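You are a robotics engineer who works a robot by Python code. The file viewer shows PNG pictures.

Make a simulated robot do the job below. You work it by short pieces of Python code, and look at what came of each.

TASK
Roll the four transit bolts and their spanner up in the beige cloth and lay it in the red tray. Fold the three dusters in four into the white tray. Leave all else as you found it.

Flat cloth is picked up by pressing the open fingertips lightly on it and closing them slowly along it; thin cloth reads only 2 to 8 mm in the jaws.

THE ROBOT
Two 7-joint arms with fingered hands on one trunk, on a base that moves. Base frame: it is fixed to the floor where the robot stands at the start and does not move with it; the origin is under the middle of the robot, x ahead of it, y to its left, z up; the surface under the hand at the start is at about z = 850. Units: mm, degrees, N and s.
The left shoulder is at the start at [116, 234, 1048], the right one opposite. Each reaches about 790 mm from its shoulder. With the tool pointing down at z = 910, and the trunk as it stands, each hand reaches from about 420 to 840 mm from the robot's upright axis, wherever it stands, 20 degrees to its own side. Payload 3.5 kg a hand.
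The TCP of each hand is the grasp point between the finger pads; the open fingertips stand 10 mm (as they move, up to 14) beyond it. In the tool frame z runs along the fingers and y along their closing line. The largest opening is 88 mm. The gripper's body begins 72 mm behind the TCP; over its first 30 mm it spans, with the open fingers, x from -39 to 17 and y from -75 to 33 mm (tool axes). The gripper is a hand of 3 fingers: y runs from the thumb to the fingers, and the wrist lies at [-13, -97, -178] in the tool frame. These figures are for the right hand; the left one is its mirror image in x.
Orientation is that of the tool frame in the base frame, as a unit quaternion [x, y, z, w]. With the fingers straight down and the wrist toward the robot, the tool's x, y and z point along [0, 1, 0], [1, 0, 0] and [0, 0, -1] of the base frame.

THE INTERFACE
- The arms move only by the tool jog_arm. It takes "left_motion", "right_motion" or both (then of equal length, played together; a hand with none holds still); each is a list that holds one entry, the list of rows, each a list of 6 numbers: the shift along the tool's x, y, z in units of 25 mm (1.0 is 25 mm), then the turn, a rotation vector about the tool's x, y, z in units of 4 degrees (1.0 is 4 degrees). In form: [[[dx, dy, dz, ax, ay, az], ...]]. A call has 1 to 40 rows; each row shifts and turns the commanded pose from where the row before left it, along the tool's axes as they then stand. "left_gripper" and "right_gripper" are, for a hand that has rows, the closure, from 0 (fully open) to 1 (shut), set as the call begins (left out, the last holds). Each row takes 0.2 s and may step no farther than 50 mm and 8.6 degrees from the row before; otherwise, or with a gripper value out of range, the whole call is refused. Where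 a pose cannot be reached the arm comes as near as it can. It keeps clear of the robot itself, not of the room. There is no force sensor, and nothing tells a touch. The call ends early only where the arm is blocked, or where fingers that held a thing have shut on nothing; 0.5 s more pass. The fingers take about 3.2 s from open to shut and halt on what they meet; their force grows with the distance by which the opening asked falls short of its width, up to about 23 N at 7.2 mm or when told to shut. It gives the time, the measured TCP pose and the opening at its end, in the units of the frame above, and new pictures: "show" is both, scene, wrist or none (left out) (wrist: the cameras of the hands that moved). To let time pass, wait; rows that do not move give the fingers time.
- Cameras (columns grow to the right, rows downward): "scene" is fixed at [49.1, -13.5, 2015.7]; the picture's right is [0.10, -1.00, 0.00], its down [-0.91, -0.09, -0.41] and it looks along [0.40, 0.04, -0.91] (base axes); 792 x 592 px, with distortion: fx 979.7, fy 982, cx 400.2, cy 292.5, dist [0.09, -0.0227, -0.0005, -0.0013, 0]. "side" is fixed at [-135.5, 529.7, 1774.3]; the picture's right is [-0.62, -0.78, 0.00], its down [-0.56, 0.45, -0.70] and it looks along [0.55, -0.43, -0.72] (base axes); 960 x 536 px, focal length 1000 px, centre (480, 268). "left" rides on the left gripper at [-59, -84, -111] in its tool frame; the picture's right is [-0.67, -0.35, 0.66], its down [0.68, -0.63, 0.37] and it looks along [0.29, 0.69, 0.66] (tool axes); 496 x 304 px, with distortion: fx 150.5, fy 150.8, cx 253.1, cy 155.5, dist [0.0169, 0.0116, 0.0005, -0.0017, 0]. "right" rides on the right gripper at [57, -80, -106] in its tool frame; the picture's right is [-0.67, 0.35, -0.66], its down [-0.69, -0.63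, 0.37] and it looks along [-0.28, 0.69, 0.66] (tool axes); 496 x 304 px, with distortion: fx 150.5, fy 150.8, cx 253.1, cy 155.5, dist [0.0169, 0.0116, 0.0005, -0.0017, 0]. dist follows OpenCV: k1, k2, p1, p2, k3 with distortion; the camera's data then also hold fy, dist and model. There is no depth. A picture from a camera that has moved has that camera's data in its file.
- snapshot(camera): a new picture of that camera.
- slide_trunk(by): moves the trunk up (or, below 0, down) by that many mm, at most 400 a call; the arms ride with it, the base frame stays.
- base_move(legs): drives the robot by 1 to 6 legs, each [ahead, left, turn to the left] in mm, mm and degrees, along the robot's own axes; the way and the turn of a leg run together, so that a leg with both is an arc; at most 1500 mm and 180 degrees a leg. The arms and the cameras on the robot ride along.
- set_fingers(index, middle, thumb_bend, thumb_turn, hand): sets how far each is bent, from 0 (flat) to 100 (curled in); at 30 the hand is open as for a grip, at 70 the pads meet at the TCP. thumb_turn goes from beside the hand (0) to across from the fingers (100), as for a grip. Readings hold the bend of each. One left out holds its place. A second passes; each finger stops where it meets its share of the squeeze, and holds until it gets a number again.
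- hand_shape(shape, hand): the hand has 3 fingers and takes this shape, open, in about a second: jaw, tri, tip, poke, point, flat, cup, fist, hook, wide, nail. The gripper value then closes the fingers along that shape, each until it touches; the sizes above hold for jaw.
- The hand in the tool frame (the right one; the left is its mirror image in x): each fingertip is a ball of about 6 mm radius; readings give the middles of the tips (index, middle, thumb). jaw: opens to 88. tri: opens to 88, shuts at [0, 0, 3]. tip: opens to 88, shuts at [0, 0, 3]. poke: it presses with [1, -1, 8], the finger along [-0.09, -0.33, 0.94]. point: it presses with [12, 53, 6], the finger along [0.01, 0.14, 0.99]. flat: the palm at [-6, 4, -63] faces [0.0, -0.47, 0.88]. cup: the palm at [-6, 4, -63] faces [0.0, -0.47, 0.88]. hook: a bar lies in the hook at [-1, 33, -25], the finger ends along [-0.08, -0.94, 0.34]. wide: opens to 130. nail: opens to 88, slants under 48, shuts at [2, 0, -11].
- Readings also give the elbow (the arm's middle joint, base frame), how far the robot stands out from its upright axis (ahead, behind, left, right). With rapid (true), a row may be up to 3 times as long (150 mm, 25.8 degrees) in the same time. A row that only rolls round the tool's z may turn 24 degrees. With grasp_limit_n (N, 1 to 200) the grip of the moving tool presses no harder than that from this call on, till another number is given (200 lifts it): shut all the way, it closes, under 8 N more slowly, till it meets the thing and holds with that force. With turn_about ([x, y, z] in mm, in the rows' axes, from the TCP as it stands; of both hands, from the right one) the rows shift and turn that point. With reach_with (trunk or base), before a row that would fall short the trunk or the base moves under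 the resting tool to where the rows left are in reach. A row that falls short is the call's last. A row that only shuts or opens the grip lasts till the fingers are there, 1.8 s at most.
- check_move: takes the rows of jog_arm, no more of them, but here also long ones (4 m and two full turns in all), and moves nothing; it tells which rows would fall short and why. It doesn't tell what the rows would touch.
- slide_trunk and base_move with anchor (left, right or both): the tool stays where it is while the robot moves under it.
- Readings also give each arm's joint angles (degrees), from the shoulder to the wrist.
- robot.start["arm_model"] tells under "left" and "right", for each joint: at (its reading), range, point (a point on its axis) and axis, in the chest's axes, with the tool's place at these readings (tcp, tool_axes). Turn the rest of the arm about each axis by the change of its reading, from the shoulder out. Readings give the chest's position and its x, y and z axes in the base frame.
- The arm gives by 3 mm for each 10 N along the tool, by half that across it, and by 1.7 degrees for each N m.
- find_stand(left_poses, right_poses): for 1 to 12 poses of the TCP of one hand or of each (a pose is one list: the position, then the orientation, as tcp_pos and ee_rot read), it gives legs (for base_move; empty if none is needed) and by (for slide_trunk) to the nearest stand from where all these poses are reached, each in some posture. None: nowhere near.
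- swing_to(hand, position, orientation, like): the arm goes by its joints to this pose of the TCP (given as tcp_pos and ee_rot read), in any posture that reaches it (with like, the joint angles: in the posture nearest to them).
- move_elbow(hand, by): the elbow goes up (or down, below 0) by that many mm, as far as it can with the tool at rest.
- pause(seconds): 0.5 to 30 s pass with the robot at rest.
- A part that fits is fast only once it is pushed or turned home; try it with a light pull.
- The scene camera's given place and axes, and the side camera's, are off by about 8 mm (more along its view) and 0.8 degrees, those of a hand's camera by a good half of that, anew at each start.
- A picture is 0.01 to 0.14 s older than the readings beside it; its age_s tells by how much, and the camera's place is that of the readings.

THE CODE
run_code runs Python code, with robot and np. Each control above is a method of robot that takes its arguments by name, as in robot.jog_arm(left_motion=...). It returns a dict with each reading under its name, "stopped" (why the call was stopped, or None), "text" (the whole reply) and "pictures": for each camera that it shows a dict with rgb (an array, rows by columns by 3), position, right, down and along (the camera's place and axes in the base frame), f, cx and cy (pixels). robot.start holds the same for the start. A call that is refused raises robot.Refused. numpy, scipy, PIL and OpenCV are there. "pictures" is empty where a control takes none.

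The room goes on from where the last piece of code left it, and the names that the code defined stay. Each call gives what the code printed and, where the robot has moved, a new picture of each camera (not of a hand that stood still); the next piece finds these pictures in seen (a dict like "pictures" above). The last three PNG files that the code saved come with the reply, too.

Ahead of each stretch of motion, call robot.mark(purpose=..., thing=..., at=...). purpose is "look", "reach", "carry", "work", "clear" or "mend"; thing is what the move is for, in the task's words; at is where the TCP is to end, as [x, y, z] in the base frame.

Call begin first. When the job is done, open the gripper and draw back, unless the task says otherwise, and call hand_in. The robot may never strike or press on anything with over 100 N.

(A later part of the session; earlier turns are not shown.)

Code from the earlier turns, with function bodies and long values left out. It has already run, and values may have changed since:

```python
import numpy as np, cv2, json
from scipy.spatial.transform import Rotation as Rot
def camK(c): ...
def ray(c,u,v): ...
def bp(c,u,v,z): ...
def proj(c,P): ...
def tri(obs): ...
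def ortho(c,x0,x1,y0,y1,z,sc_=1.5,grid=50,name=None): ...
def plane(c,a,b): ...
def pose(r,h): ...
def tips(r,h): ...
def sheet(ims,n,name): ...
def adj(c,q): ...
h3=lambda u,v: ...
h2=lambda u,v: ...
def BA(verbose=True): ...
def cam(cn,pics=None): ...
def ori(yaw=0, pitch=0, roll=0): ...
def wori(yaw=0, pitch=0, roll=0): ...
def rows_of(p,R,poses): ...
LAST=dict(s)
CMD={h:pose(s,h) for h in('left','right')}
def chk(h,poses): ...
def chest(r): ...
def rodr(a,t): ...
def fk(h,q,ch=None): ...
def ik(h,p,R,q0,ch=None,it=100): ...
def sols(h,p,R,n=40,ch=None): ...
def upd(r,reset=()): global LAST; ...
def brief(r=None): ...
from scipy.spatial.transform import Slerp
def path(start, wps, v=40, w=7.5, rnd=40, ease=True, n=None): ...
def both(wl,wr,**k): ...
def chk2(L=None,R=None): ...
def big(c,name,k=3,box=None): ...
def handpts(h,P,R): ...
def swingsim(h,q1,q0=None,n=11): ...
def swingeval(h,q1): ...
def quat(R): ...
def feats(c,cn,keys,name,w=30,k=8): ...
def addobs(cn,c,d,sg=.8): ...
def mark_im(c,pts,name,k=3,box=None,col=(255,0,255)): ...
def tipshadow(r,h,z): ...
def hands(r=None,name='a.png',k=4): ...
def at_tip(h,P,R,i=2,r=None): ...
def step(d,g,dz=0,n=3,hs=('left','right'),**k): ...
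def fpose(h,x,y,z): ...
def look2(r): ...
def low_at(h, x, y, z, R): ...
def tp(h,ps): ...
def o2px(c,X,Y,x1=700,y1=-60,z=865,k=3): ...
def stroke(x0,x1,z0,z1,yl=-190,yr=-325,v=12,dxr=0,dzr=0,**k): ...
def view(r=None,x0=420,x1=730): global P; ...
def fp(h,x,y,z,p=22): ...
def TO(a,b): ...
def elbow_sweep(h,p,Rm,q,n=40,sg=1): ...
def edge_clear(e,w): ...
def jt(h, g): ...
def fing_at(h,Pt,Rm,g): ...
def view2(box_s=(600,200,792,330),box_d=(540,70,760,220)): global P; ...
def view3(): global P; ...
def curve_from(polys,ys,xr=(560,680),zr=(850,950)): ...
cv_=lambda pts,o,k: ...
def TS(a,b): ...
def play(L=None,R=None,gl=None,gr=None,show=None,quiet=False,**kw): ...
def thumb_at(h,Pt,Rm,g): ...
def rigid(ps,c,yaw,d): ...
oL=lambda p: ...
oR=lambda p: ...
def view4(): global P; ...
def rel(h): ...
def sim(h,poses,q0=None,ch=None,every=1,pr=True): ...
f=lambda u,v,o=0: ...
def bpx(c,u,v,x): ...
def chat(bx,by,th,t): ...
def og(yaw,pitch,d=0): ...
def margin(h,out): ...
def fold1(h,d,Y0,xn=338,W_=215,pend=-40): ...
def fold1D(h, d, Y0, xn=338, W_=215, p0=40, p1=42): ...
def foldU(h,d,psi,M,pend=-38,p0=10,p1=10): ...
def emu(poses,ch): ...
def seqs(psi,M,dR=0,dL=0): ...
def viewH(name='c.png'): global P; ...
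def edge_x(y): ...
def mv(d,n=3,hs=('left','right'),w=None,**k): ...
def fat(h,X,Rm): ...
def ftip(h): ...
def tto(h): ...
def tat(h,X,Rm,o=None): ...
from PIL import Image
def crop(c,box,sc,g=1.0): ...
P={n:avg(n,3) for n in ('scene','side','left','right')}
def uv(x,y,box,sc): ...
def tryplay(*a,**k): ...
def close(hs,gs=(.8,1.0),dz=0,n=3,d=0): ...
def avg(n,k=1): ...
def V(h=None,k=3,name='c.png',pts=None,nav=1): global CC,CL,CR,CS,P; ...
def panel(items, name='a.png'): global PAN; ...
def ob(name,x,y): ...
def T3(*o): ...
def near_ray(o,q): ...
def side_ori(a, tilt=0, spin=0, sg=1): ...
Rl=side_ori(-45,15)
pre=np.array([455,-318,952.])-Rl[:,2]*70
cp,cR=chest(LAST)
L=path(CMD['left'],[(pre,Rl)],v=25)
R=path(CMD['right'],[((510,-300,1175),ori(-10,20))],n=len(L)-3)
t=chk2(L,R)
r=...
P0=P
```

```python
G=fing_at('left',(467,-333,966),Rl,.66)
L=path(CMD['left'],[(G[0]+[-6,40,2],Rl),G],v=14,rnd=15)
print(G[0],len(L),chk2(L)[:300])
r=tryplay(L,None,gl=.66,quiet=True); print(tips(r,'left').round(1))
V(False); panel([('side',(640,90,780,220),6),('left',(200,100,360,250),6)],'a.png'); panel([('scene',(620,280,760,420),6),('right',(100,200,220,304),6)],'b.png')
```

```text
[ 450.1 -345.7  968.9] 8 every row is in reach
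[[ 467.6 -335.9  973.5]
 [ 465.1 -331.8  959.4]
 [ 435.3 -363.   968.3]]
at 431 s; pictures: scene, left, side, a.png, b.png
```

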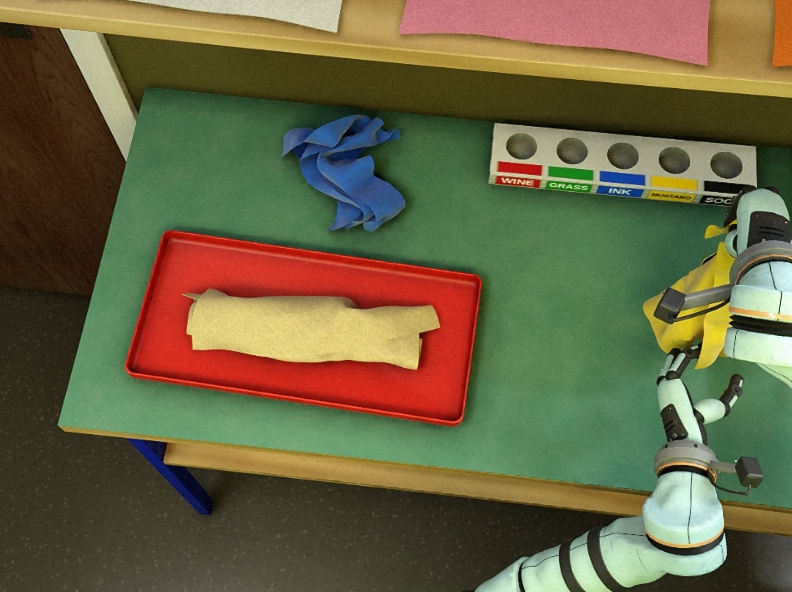

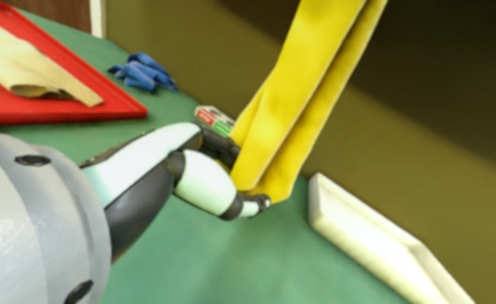

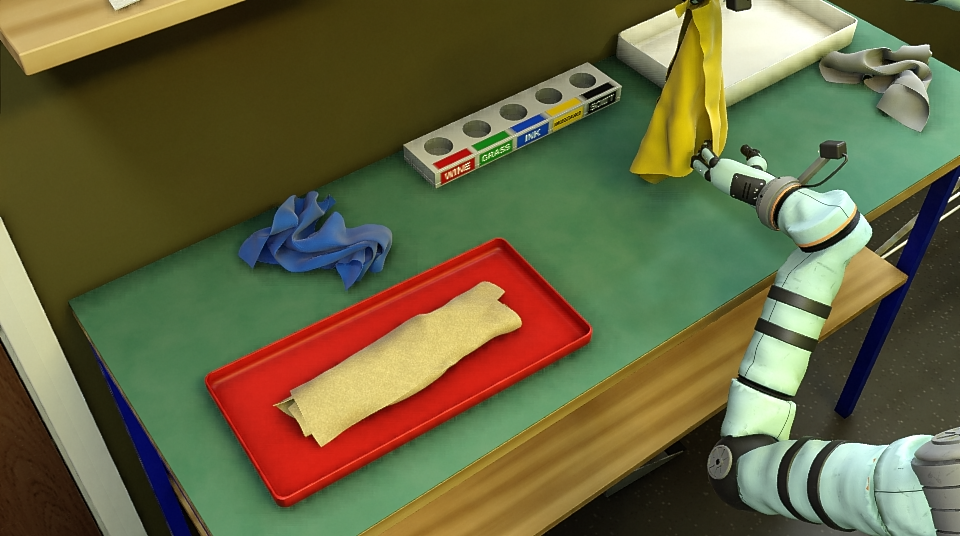

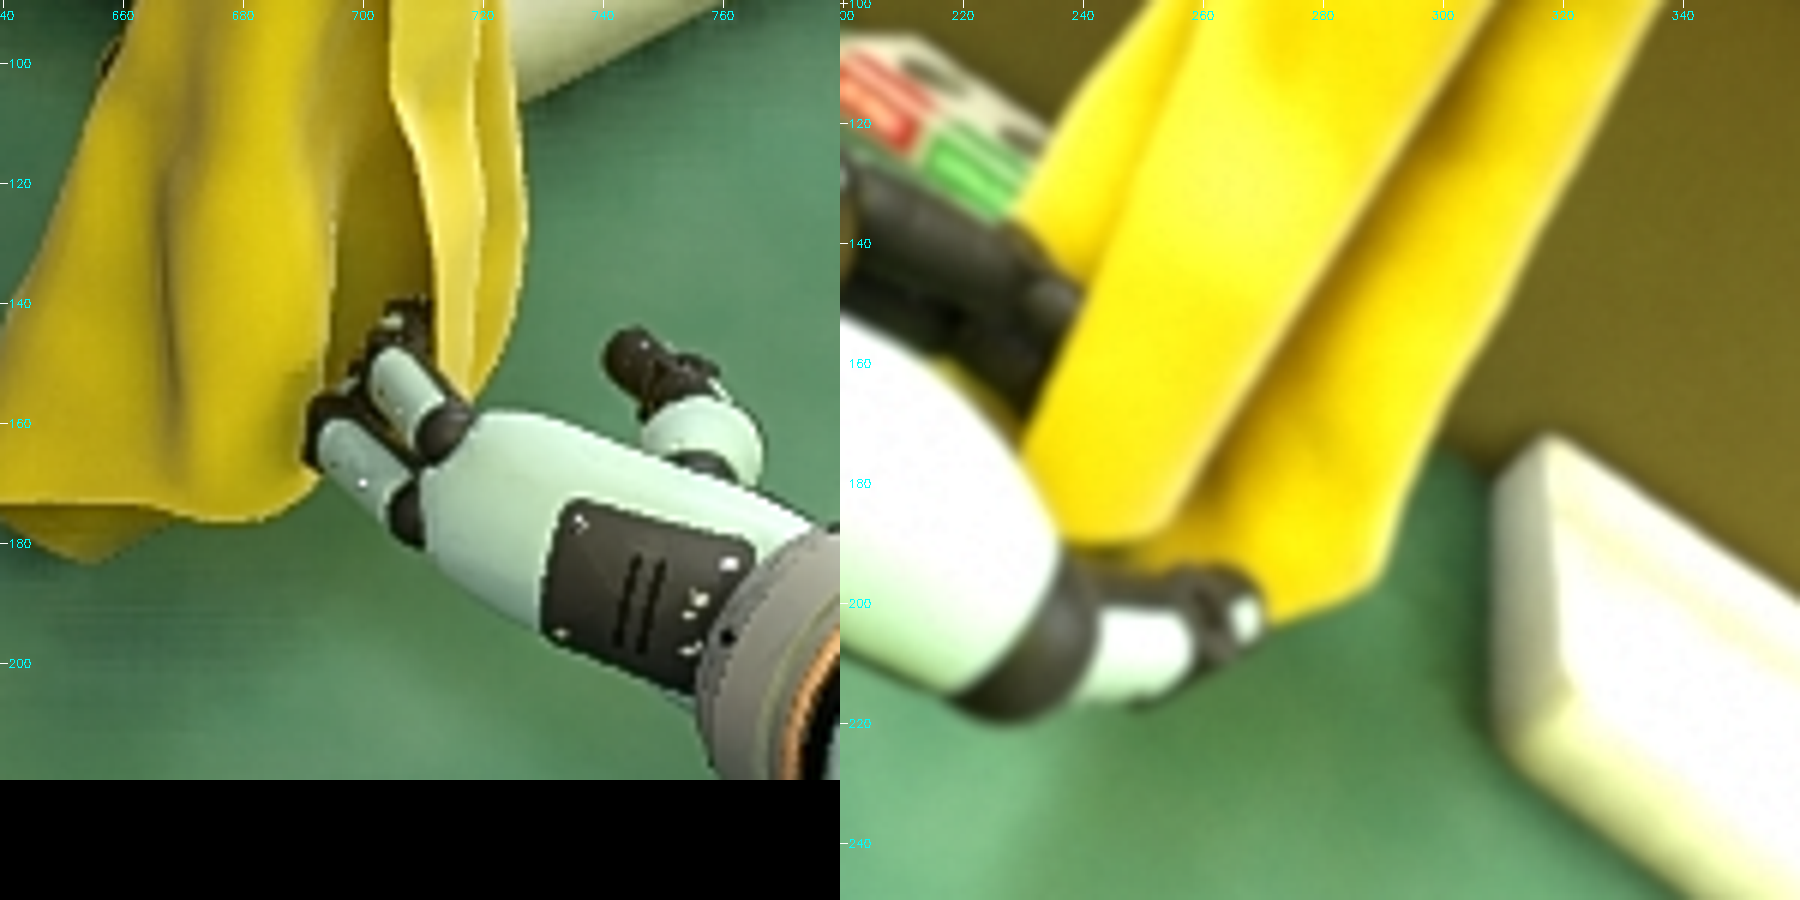

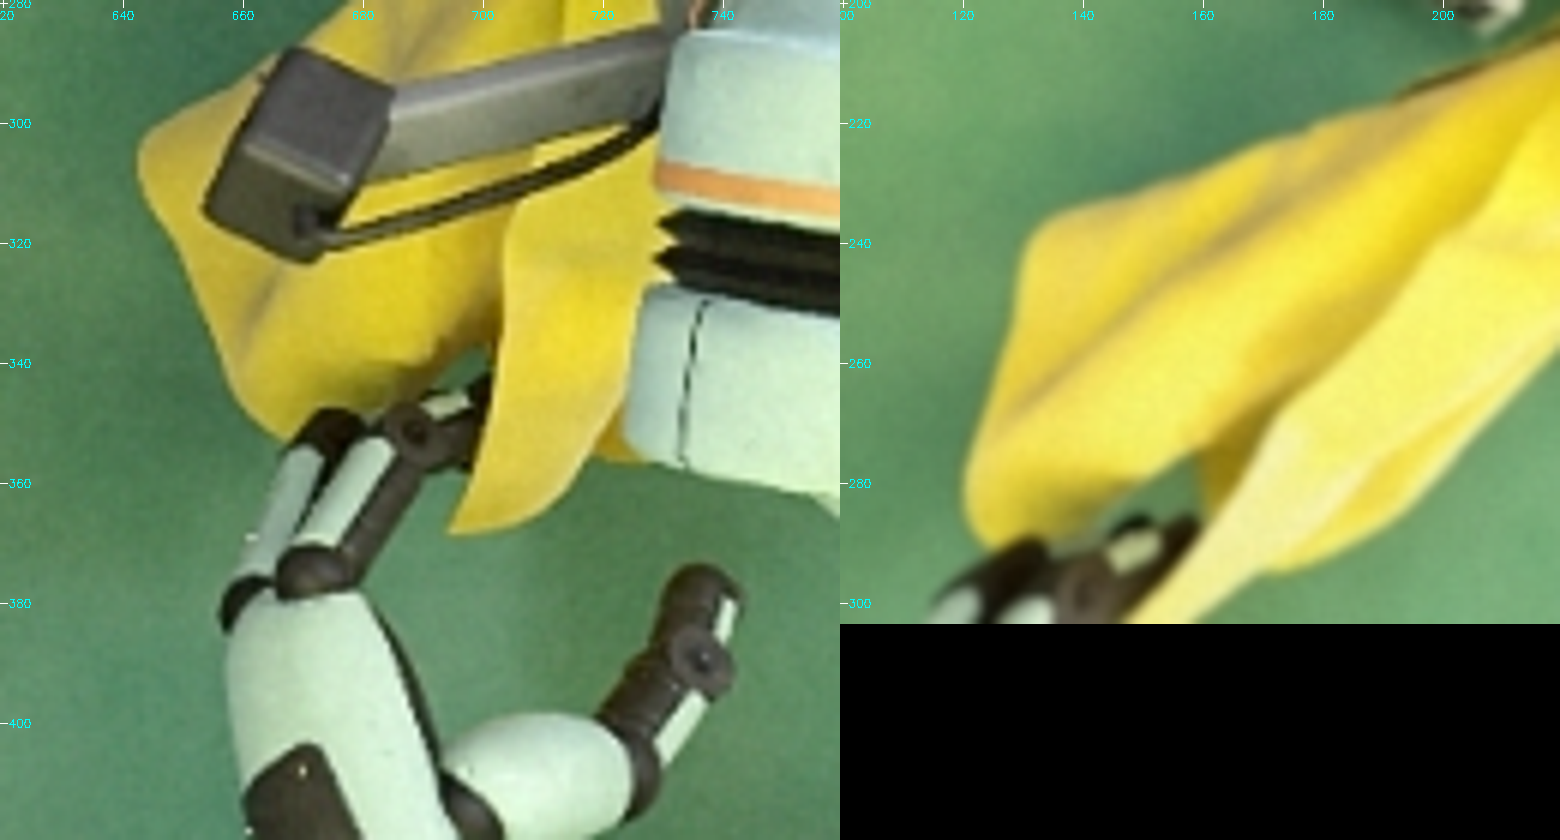

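```python
p,R_=CMD['left']
r=tryplay([(p+(R_[:,1]*10+R_[:,2]*3)*u,R_) for u in (.25,.5,.75,1,1,1)],None,gl=1,quiet=True); print(r['left_gripper_width'],r['left_fingertips'],r['right_fingertips'])
V(False); panel([('scene',(620,280,760,420),6),('left',(200,100,360,250),6)],'a.png')
```

```text
0.0 [[-4.7, 2.8, 3.7], [9.0, 2.1, 3.9], [0.2, -8.9, 2.3]] [[4.9, 6.5, 3.4], [-12.0, 0.0, 2.4], [0.1, 1.2, 0.1]]
at 433 s; pictures: scene, left, side, a.png
```

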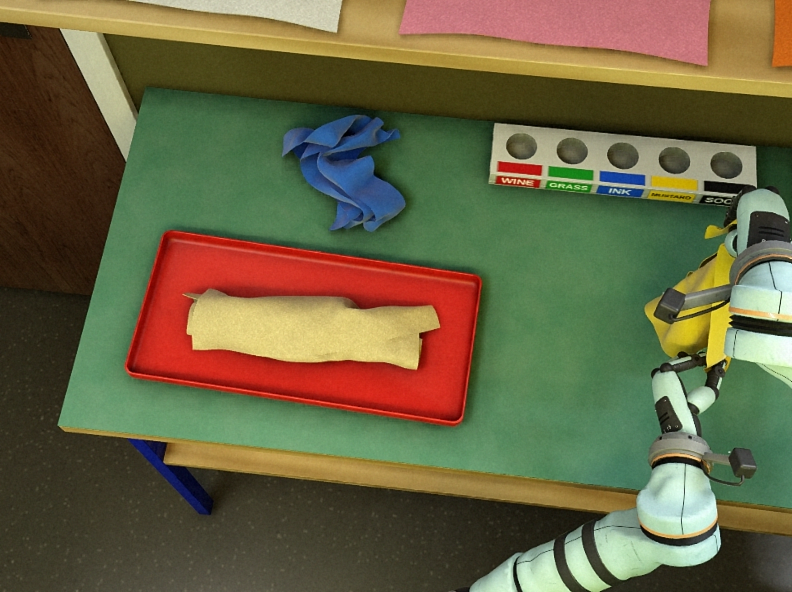

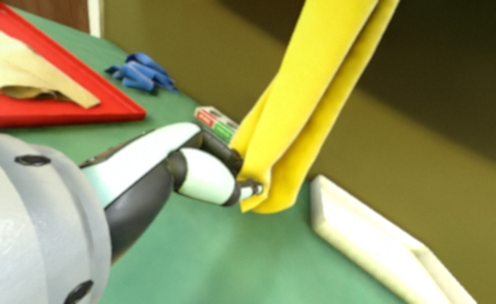

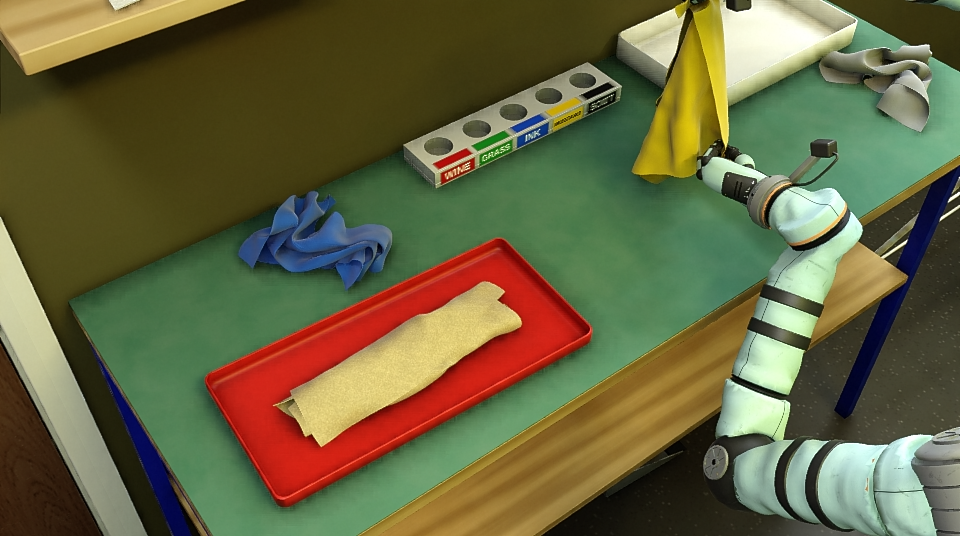

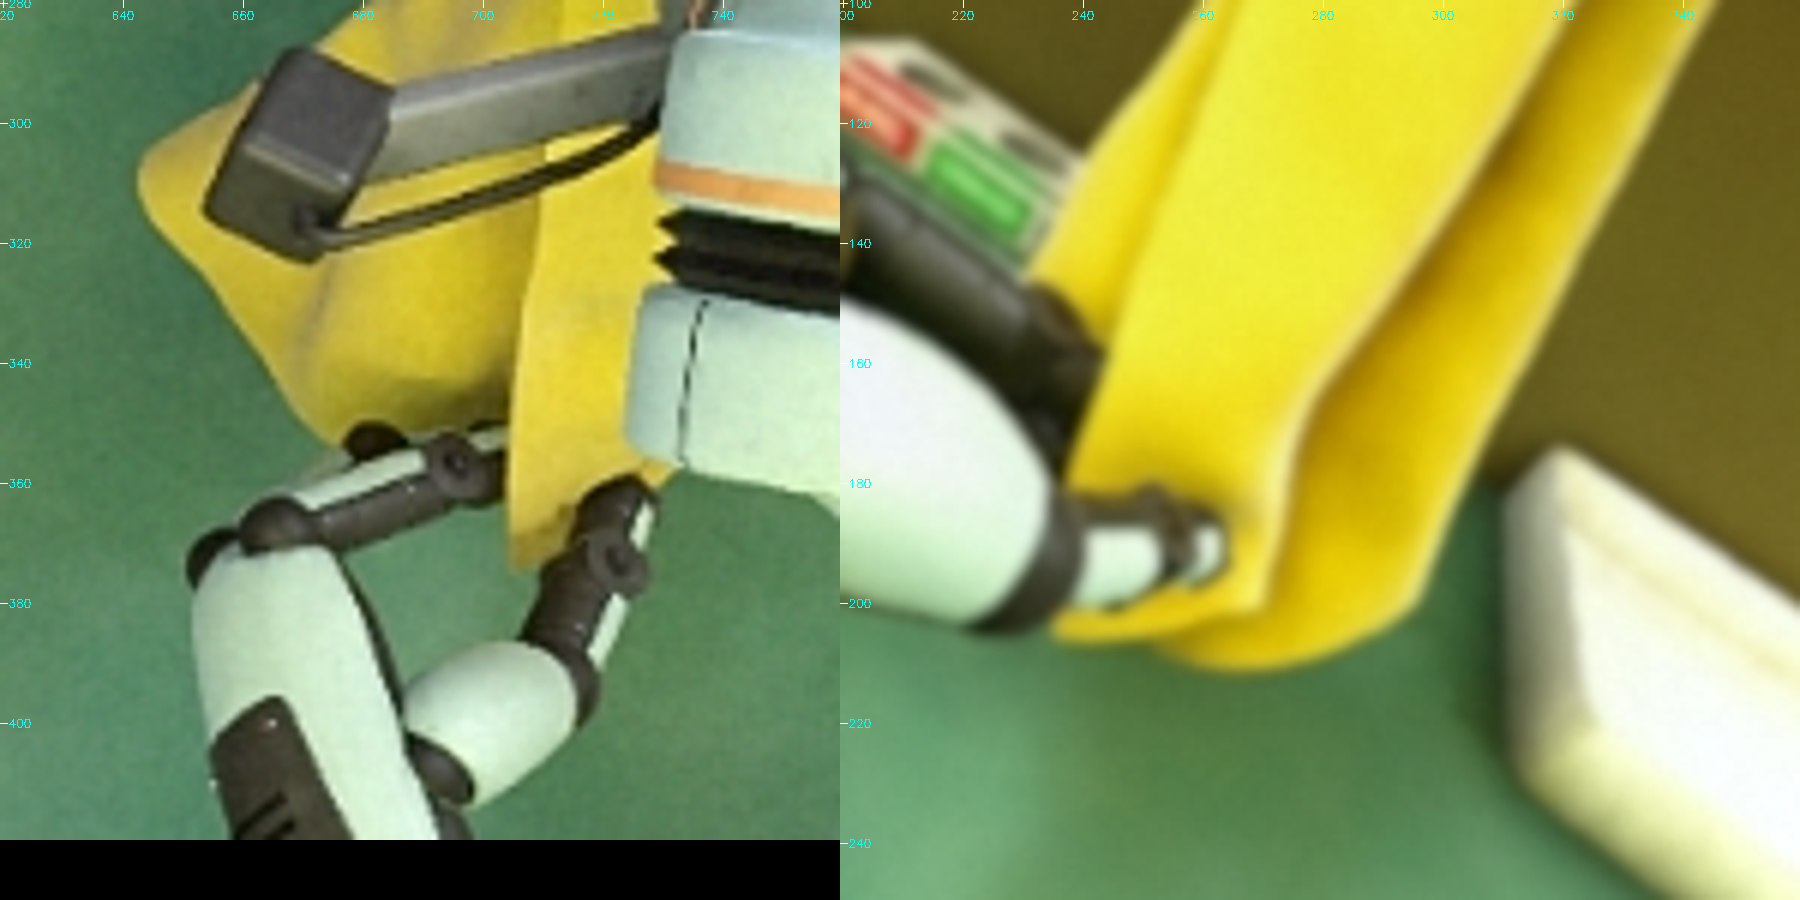

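```python
def spread(M1,u1,dist,Rl1,Rr1,n,dip=12):
    (pl,Rl0),(pr,Rr0)=CMD['left'],CMD['right']
    M0=(pl+pr)/2; d0=np.linalg.norm(pl-pr); u0=(pl-pr)/d0; u1=np.array(u1,float)/np.linalg.norm(u1)
    ax=np.cross(u0,u1); an=np.arctan2(np.linalg.norm(ax),u0@u1); ax/=max(np.linalg.norm(ax),1e-9)
    sl=Slerp([0,1],Rot.from_matrix([Rl0,Rl1])); sr=Slerp([0,1],Rot.from_matrix([Rr0,Rr1]))
    wt=np.ones(n); wt[0]=.4; wt[1]=.8; wt[-1]=.25; wt[-2]=.55; wt[-3]=.8; ts=np.clip(np.cumsum(wt)/wt.sum(),0,1)
    L=[];R=[]
    for t in ts:
        u=Rot.from_rotvec(ax*an*t).apply(u0); d=d0+(dist-d0)*t-dip*np.sin(np.pi*t); M=M0+(np.array(M1,float)-M0)*t
        L.append((M+u*d/2,sl(t).as_matrix())); R.append((M-u*d/2,sr(t).as_matrix()))
    return L,R
L,R=spread((420,-280,1125),(0,1,0),208,ori(-15,25),ori(15,25),18)
t=chk2(L,R); print(t[:400]); o=sim('left',L,every=4); o=sim('right',R,every=6)
```

```text
every row is in reach
  l [ 457 -335  969] e 0.001 [ 56  14 -29 114  13 -92 146] el [159 -83 823] wr [ 266 -278 1005]
  l [ 444 -281  990] e 0.000 [ 58  28 -24 122  33 -97 128] el [172 -17 853] wr [ 261 -212 1045]
  l [ 433 -233 1026] e 0.000 [  64   41  -18  124   56 -102  112] el [185  38 911] wr [ 261 -160 1105]
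  l [ 425 -196 1075] e 0.000 [  74   52  -16  120   76 -107   94] el [194  68 980] wr [ 263 -129 1177]
  l [ 420 -177 1121] e 0.000 [  85   56  -18  114   90 -113   79] el [ 201   70 1036] wr [ 266 -121 1240]
  l [ 420 -176 1125] e 0.000 [  86   56  -18  113   91 -114   78] el [ 201   70 1040] wr [ 266 -122 1245]
  r [ 508 -304 1177] e 0.000 [ 137   26  -78   54   96 -101   97] el [ 205 -518 1218] wr [ 356 -292 1310]
  r [ 480 -353 1179] e 0.000 [134  44 -75  79  95 -97  96] el [ 204 -613 1221] wr [ 324 -366 1307]
  r [ 444 -382 1151] e 0.000 [128  57 -72  99  91 -90  94] el [ 193 -683 1203] wr [ 288 -421 1275]
  r [ 420 -384 1125] e 0.000 [124  61 -71 109  87 -85  94] el [ 187 -709 1188] wr [ 266 -439 1245]
at 434 s; pictures: scene, side
```

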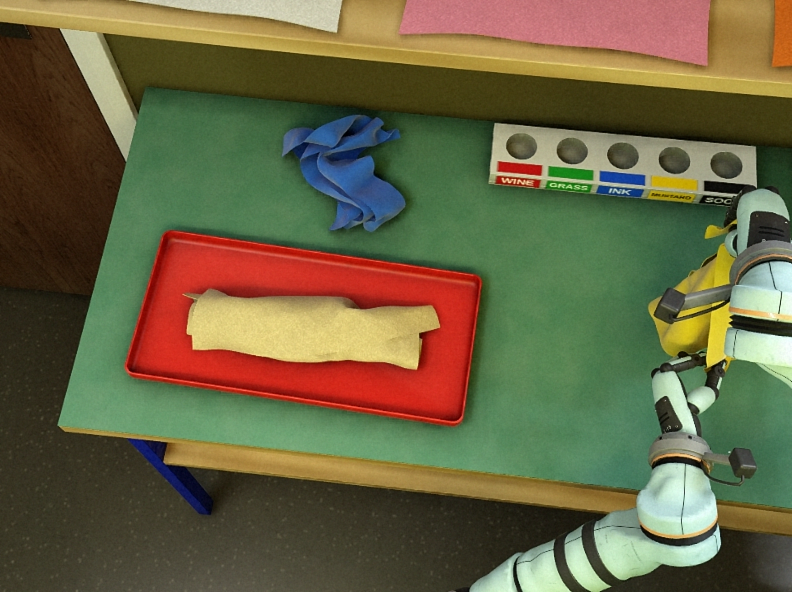

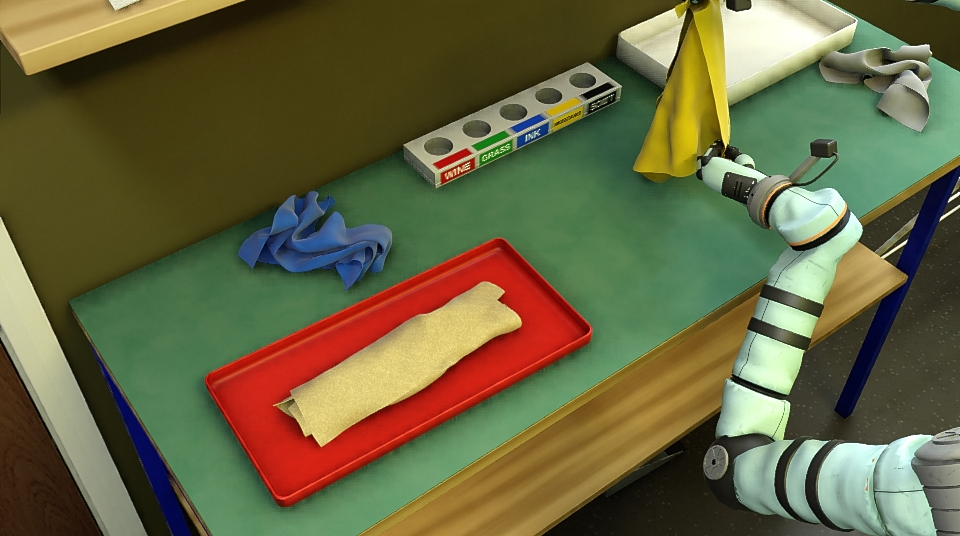

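```python
robot.mark(purpose='work',thing='open out the yellow duster',at=[420,-176,1125])
r=tryplay(L,R); print(r['left_fingertips'],r['right_fingertips'])
V(None,name='c.png'); panel([('side',(560,0,860,300),3),('scene',(492,220,792,520),3)],'a.png')
```

```text
t 437.6 stopped None base [-162.6, -338.9, 0.2] chest [-105.5, -336.1, 1043.0]
  left [ 420.  -176.5 1124.7] err [ 0.  -0.5 -0.3] 0.1 w 0.0 q [87, 57, -18, 114, 92, -114, 79] el [200.0, 71.0, 1045.0]
  right [ 420.1 -383.7 1124.6] err [ 0.1  0.3 -0.4] 0.3 w 0.0 q [126, 62, -72, 110, 88, -86, 95] el [183.0, -709.0, 1193.0]
[[-4.8, -0.6, 3.1], [9.8, -1.1, 3.1], [1.5, -5.0, 2.1]] [[6.2, 5.8, 3.9], [-12.0, 0.0, 2.4], [0.1, 1.2, 0.1]]
at 438 s; pictures: scene, right, left, side, c.png, a.png
```

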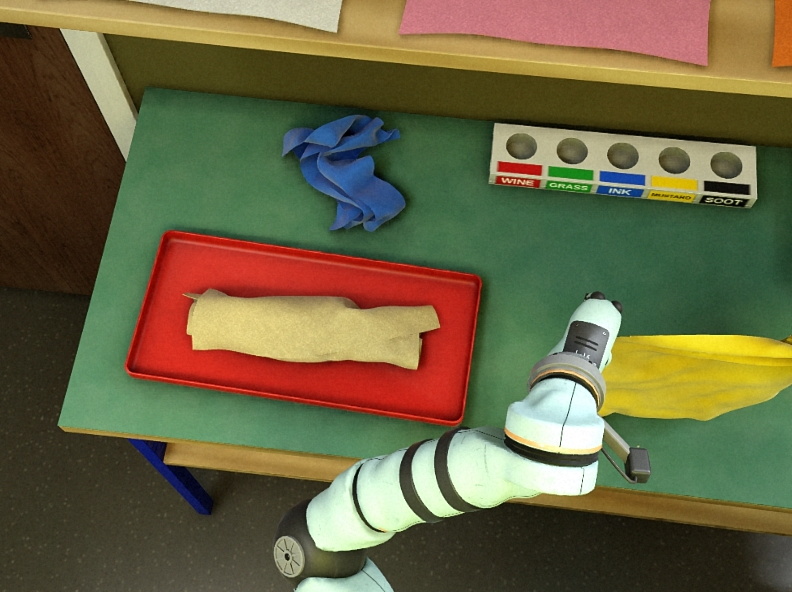

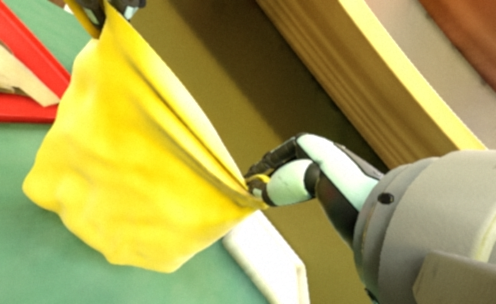

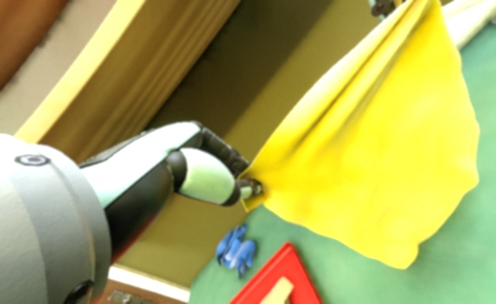

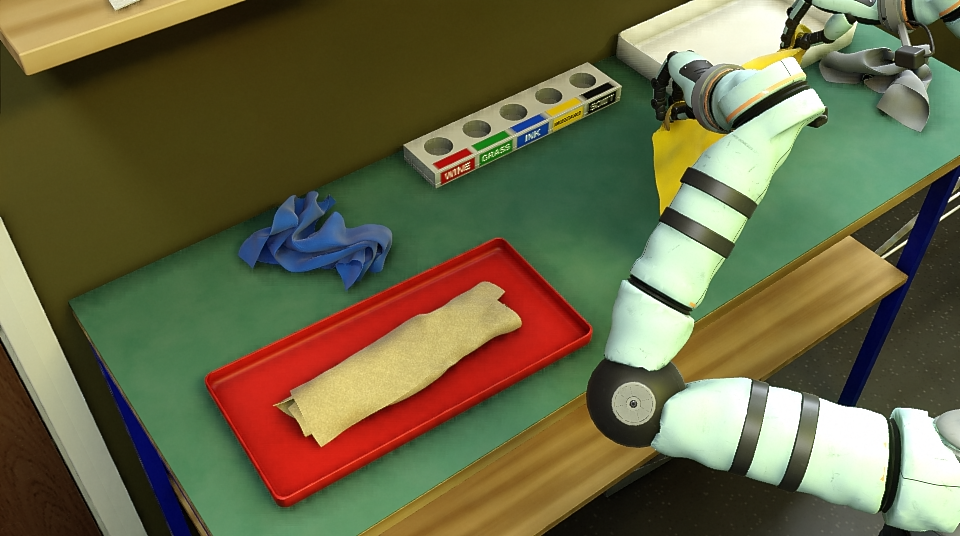

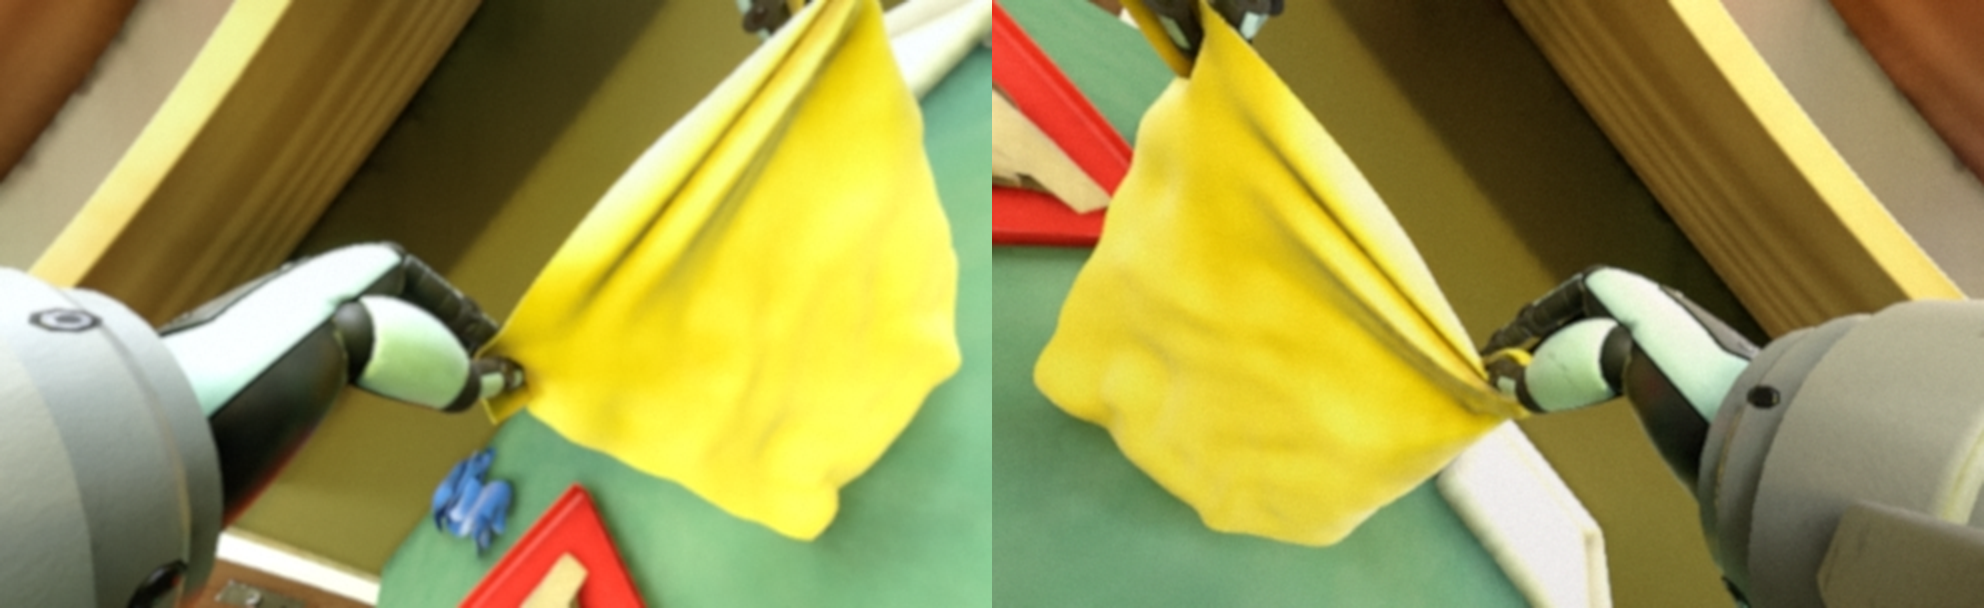

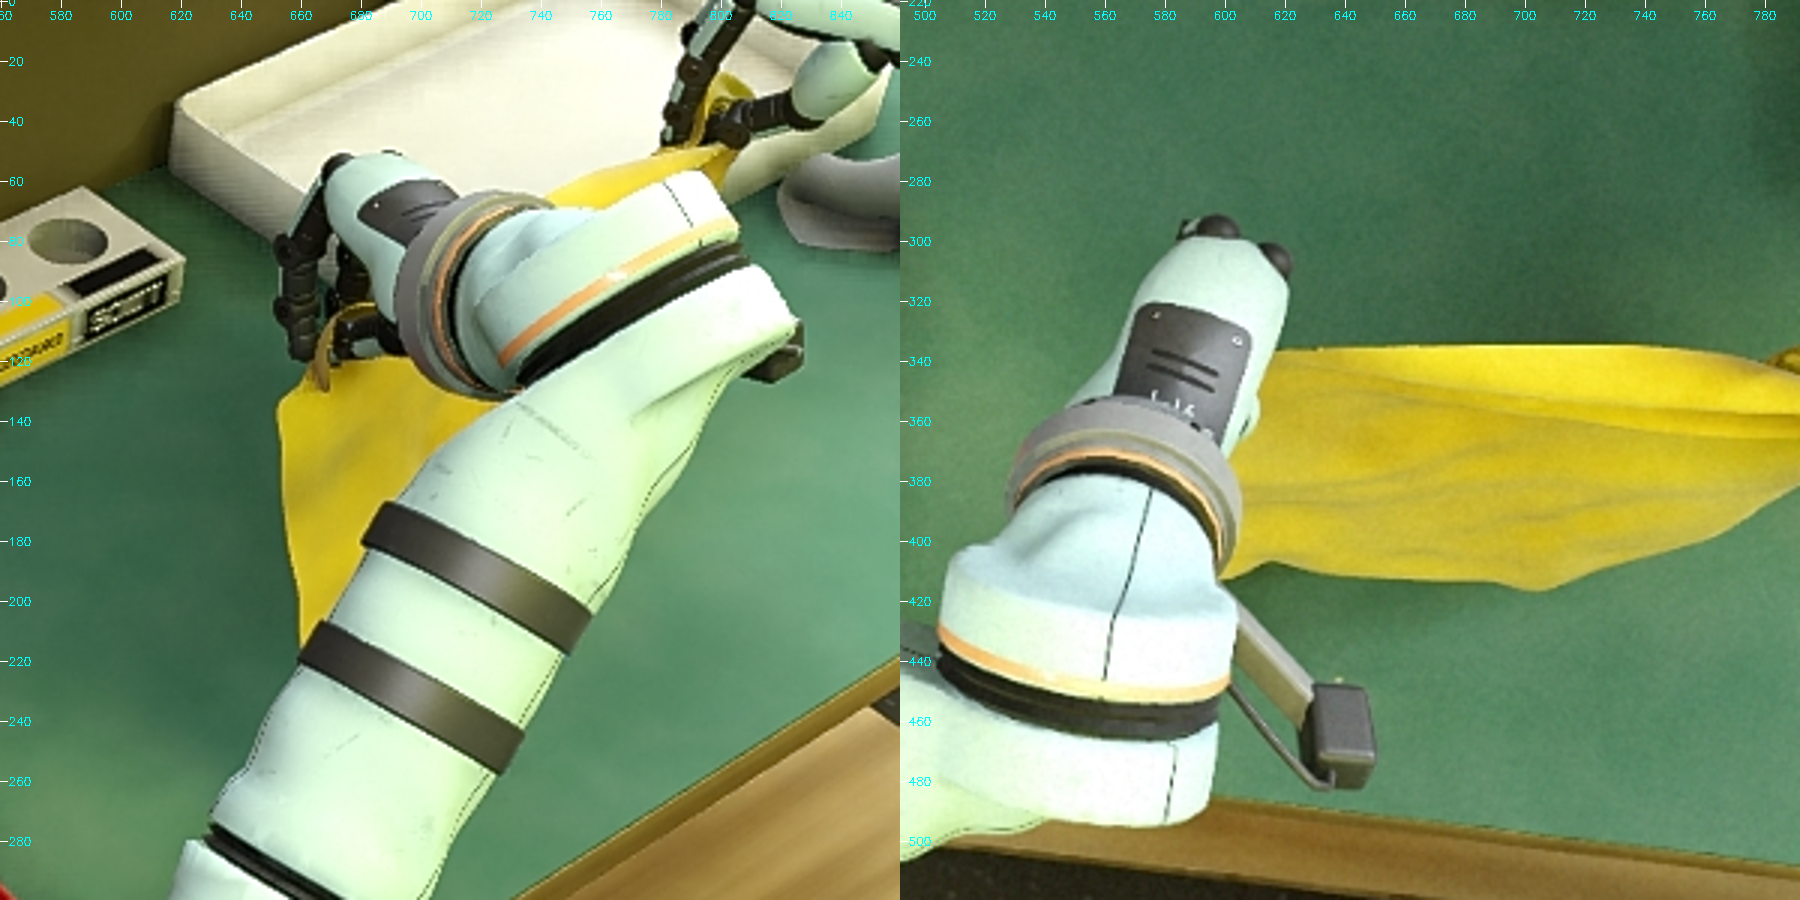

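```python
V(False)
panel([('left',(220,0,496,304),3),('right',(0,0,300,304),3)],'b.png')
panel([('left',(220,150,300,230),8),('right',(220,150,300,230),8),('side',(770,10,830,70),10)],'c.png')
```

```text
at 439 s; pictures: b.png, c.png
```

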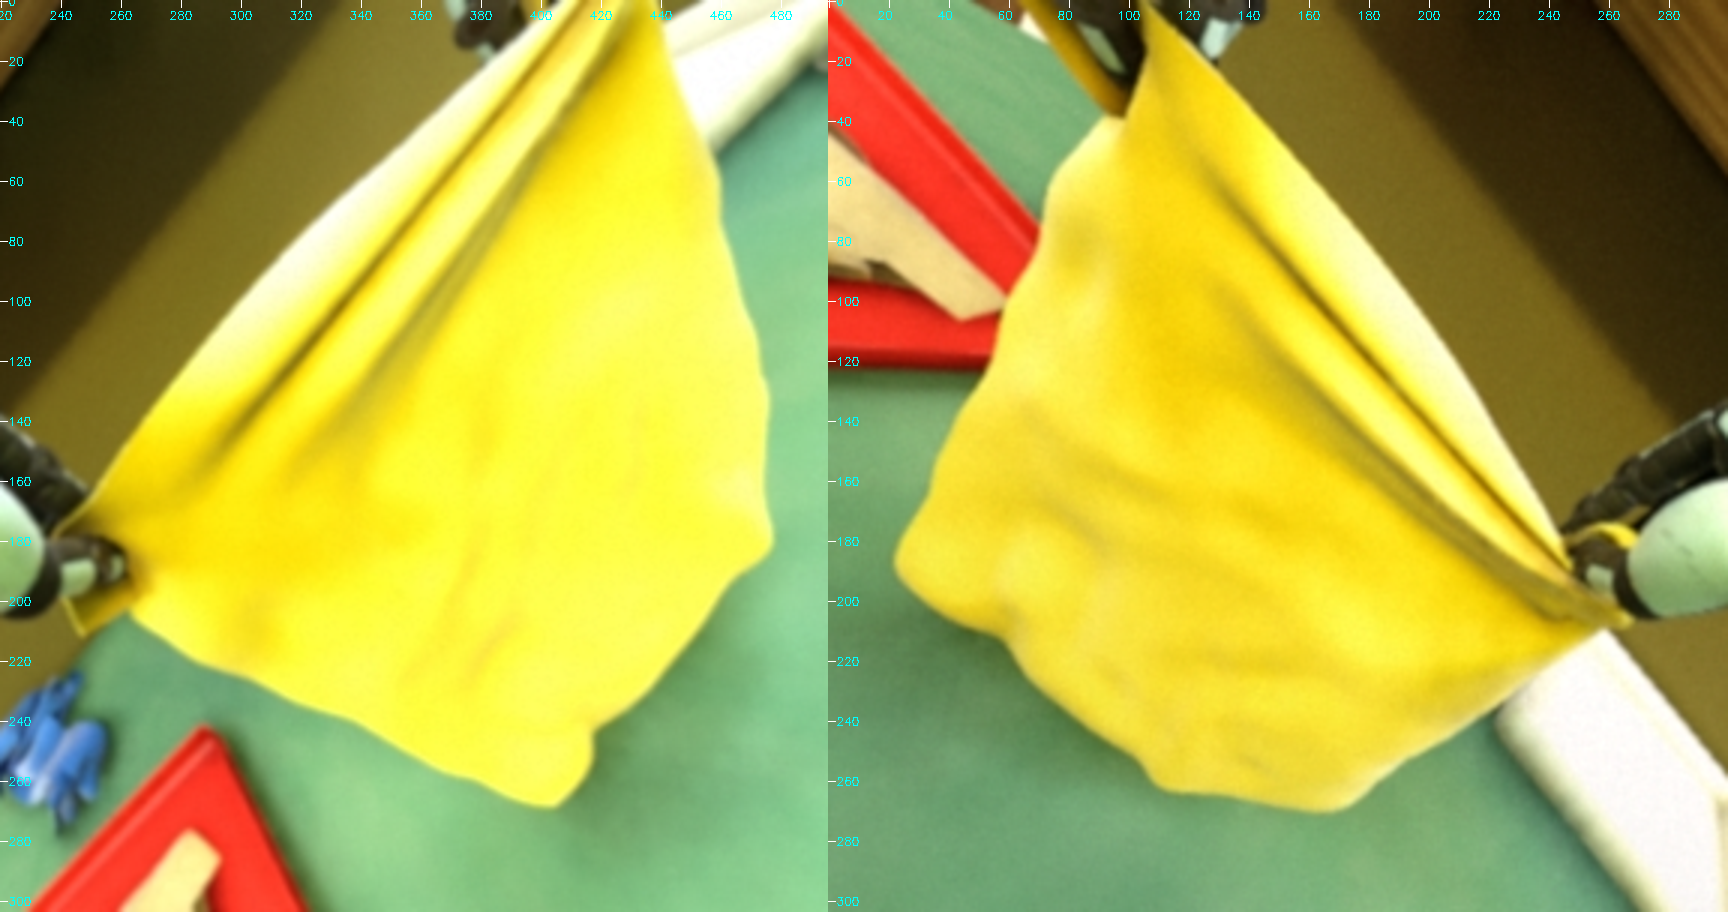

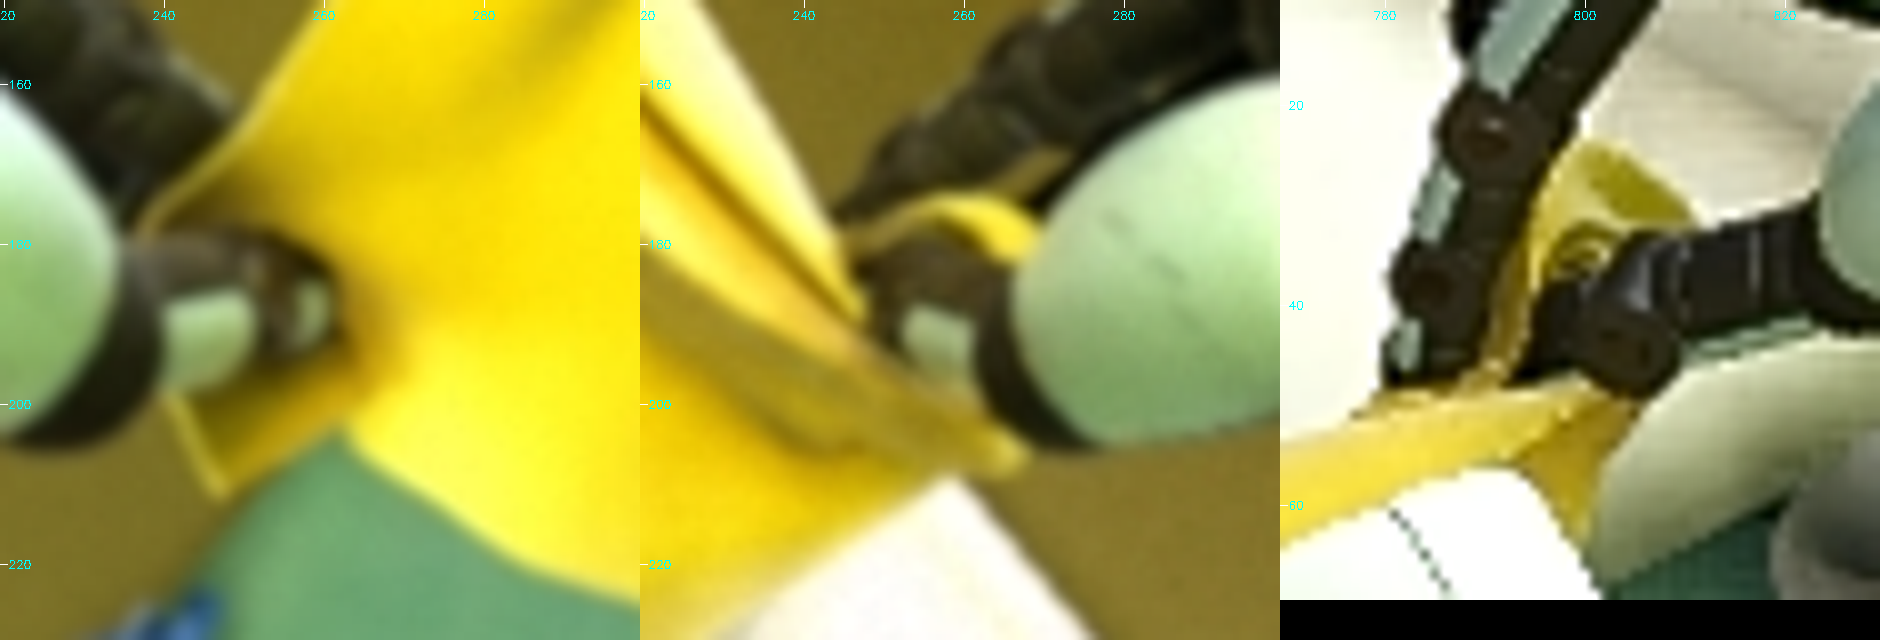

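```python
for a,b in (((555,805),(897,560)),((593,735),(1003,640)),((772,540),(1160,790)),((735,578),(1135,755)),((768,400),(1335,810)),((720,190),(1335,810))):
    T3(('b.png',*a),('b.png',*b))
for k in ((593,735),(772,540),(555,805),(768,400),(720,190)):
    c,u,v=ob('b.png',*k); print(k,bpx(c,u,v,420).round())
for k in ((1003,640),(1160,790),(897,560),(1335,810),(1050,190)):
    c,u,v=ob('b.png',*k); print(k,bpx(c,u,v,420).round())
for u,v in ((703,416),(612,407),(760,398),(790,382)): print(u,v,bpx(CC,u,v,420).round(),bpx(CC,u,v,410).round())
```

```text
[ 402.  -208.6  899.2] [1. 1.]
[ 420.1 -246.5  866.5] [0.3 0.3]
[ 408.9 -350.2  899. ] [1.1 1.1]
[ 410.3 -330.6  896.9] [0.1 0.1]
[ 442.8 -417.9  905.1] [2.7 2.7]
[ 387.2 -384.8 1044.1] [19.1 19.1]
(593, 735) [ 420. -247.  866.]
(772, 540) [ 420. -362.  876.]
(555, 805) [ 420. -209.  851.]
(768, 400) [ 420. -389.  941.]
(720, 190) [ 420. -405. 1034.]
(1003, 640) [ 420. -247.  867.]
(1160, 790) [ 420. -350.  871.]
(897, 560) [ 420. -189.  859.]
(1335, 810) [ 420. -408.  950.]
(1050, 190) [ 420. -168. 1064.]
703 416 [ 420. -351.  877.] [ 410. -342.  908.]
612 407 [ 420. -243.  881.] [ 410. -236.  912.]
760 398 [ 420. -390.  960.] [ 410. -379.  988.]
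790 382 [ 420. -401. 1019.] [ 410. -390. 1046.]
at 439 s; pictures: none, as the robot has not moved
```

```python
im=ortho(cam('side',P0),290,400,-700,0,849,sc_=2.5,grid=20); im2=ortho(cam('scene',P0),290,400,-700,0,849,sc_=2.5,grid=20)
Image.fromarray(np.vstack([im,im2])).save('a.png')
D=216
def pair(y,z,Rl,Rr,x0=326,d=None): return (np.array([x0,y,z],float),Rl),(np.array([x0+(d or D),y,z],float),Rr)
Rl1=ori(40,10); Rr1=ori(45,15)
LA,RA=spread((326+D/2,-215,1130),(-1,0,0),D,Rl1,Rr1,14,dip=4)
W=[pair(-275,1087,Rl1,Rr1),pair(-340,1032,Rl1,Rr1),pair(-415,968,Rl1,Rr1)]
LB=path(LA[-1],[w[0] for w in W],v=18); RB=path(RA[-1],[w[1] for w in W],n=len(LB))
W2=[pair(-350,940,ori(40,0),ori(40,5)),pair(-285,868,ori(45,-15),ori(30,-10))]
LC=path(LB[-1],[w[0] for w in W2],v=18); RC=path(RB[-1],[w[1] for w in W2],n=len(LC))
cp,cR=chest(LAST)
for dx,dy in ((0,0),(60,0),(60,60)):
    ch=(cp+[dx,dy,0],cR); print('shift',dx,dy)
    o=sim('left',LA+LB+LC,ch=ch,every=13); o2=sim('right',RA+RB+RC,ch=ch,every=13); print(max(a[1] for a in o),max(a[1] for a in o2))
```

```text
shift 0 0
  l [ 415 -174 1125] e 0.001 [  87   57  -19  114   92 -115   82] el [ 199   73 1047] wr [ 260 -124 1247]
  l [ 326 -215 1130] e 0.001 [ 148   56  -90  107  147 -142  166] el [ 144  -10 1273] wr [ 221 -286 1288]
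  l [ 326 -386  992] e 0.000 [ 149   20 -103   91  137 -116  169] el [ 169 -194 1252] wr [ 221 -458 1151]
  l [ 326 -289  872] e 0.000 [ 120   43  -93  108  121 -107  168] el [ 234  -43 1147] wr [ 281 -316 1069]
  l [ 326 -285  868] e 0.001 [ 118   44  -92  109  121 -107  167] el [ 235  -37 1141] wr [ 283 -310 1065]
  r [ 426 -382 1125] e 0.000 [124  61 -71 107  87 -83  91] el [ 188 -706 1188] wr [ 274 -438 1246]
  r [ 542 -215 1130] e 0.028 [133   9 -80  10 136 -68   4] el [ 204 -441 1168] wr [ 446 -325 1273]
  r [ 542 -386  992] e 0.000 [117  51 -91  71 123 -41   7] el [ 225 -670 1143] wr [ 452 -494 1139]
  r [ 542 -289  872] e 0.000 [ 115   12 -100   25  133  -67   24] el [ 241 -478 1076] wr [ 490 -335 1063]
  r [ 542 -285  868] e 0.001 [114   6 -98  14 135 -71  20] el [ 232 -451 1060] wr [ 492 -328 1060]
0.000929531673617995 0.028448171845284323
shift 60 0
  l [ 415 -174 1125] e 0.001 [  88   64  -19  126  103 -120   94] el [ 238   98 1066] wr [ 260 -124 1247]
  l [ 326 -215 1130] e 0.001 [ 161   59  -97  117  153 -135  168] el [ 160   -6 1306] wr [ 221 -286 1288]
  l [ 326 -386  992] e 0.000 [ 161   18 -108  100  143 -105  170] el [ 178 -212 1292] wr [ 221 -458 1151]
  l [ 326 -289  872] e 0.000 [ 138   41 -110  120  122  -87  169] el [ 264  -74 1223] wr [ 281 -316 1069]
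  l [ 326 -285  868] e 0.000 [ 136   42 -109  121  121  -86  169] el [ 266  -67 1218] wr [ 283 -310 1065]
  r [ 426 -382 1125] e 0.000 [128  65 -71 119  92 -89 102] el [ 230 -719 1204] wr [ 273 -438 1246]
  r [ 542 -215 1130] e 0.001 [125  26 -62  54 106 -72  35] el [ 294 -535 1165] wr [ 452 -323 1277]
  r [ 542 -386  992] e 0.000 [ 99  56 -61  91  98 -59  32] el [ 278 -715 1080] wr [ 452 -494 1139]
  r [ 542 -289  872] e 0.000 [107  27 -76  63 101 -77  53] el [ 316 -563 1065] wr [ 490 -335 1063]
  r [ 542 -285  868] e 0.001 [107  25 -76  61 102 -77  53] el [ 316 -555 1063] wr [ 492 -328 1060]
0.0007380687408062205 0.0007501452082764318
shift 60 60
  l [ 415 -174 1125] e 0.000 [  97   57  -30  124  101 -125  104] el [ 269  115 1087] wr [ 260 -124 1247]
  l [ 326 -215 1130] e 0.001 [ 163   47  -98  108  154 -131  168] el [ 164   -7 1321] wr [ 221 -286 1288]
  l [ 326 -386  992] e 0.000 [ 160    8 -106   85  148 -112  169] el [ 176 -199 1266] wr [ 221 -458 1151]
  l [ 326 -289  872] e 0.000 [ 140   30 -108  111  128  -86  169] el [ 264  -75 1224] wr [ 281 -316 1069]
  l [ 326 -285  868] e 0.000 [ 139   31 -108  111  127  -85  169] el [ 267  -68 1220] wr [ 283 -310 1065]
  r [ 426 -382 1125] e 0.000 [124  76 -68 123  93 -84  93] el [ 197 -709 1189] wr [ 274 -438 1246]
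  r [ 542 -215 1130] e 0.000 [122  37 -63  66 109 -72  35] el [ 294 -535 1165] wr [ 452 -323 1277]
  r [ 542 -386  992] e 0.000 [ 96  64 -60  92 105 -58  23] el [ 253 -693 1080] wr [ 452 -494 1139]
  r [ 542 -289  872] e 0.000 [105  37 -77  72 102 -75  51] el [ 312 -560 1069] wr [ 490 -335 1063]
  r [ 542 -285  868] e 0.001 [105  36 -77  71 102 -76  52] el [ 313 -553 1068] wr [ 492 -328 1060]
0.0005576370982333699 0.0009010055694394912
at 439 s; pictures: a.png
```

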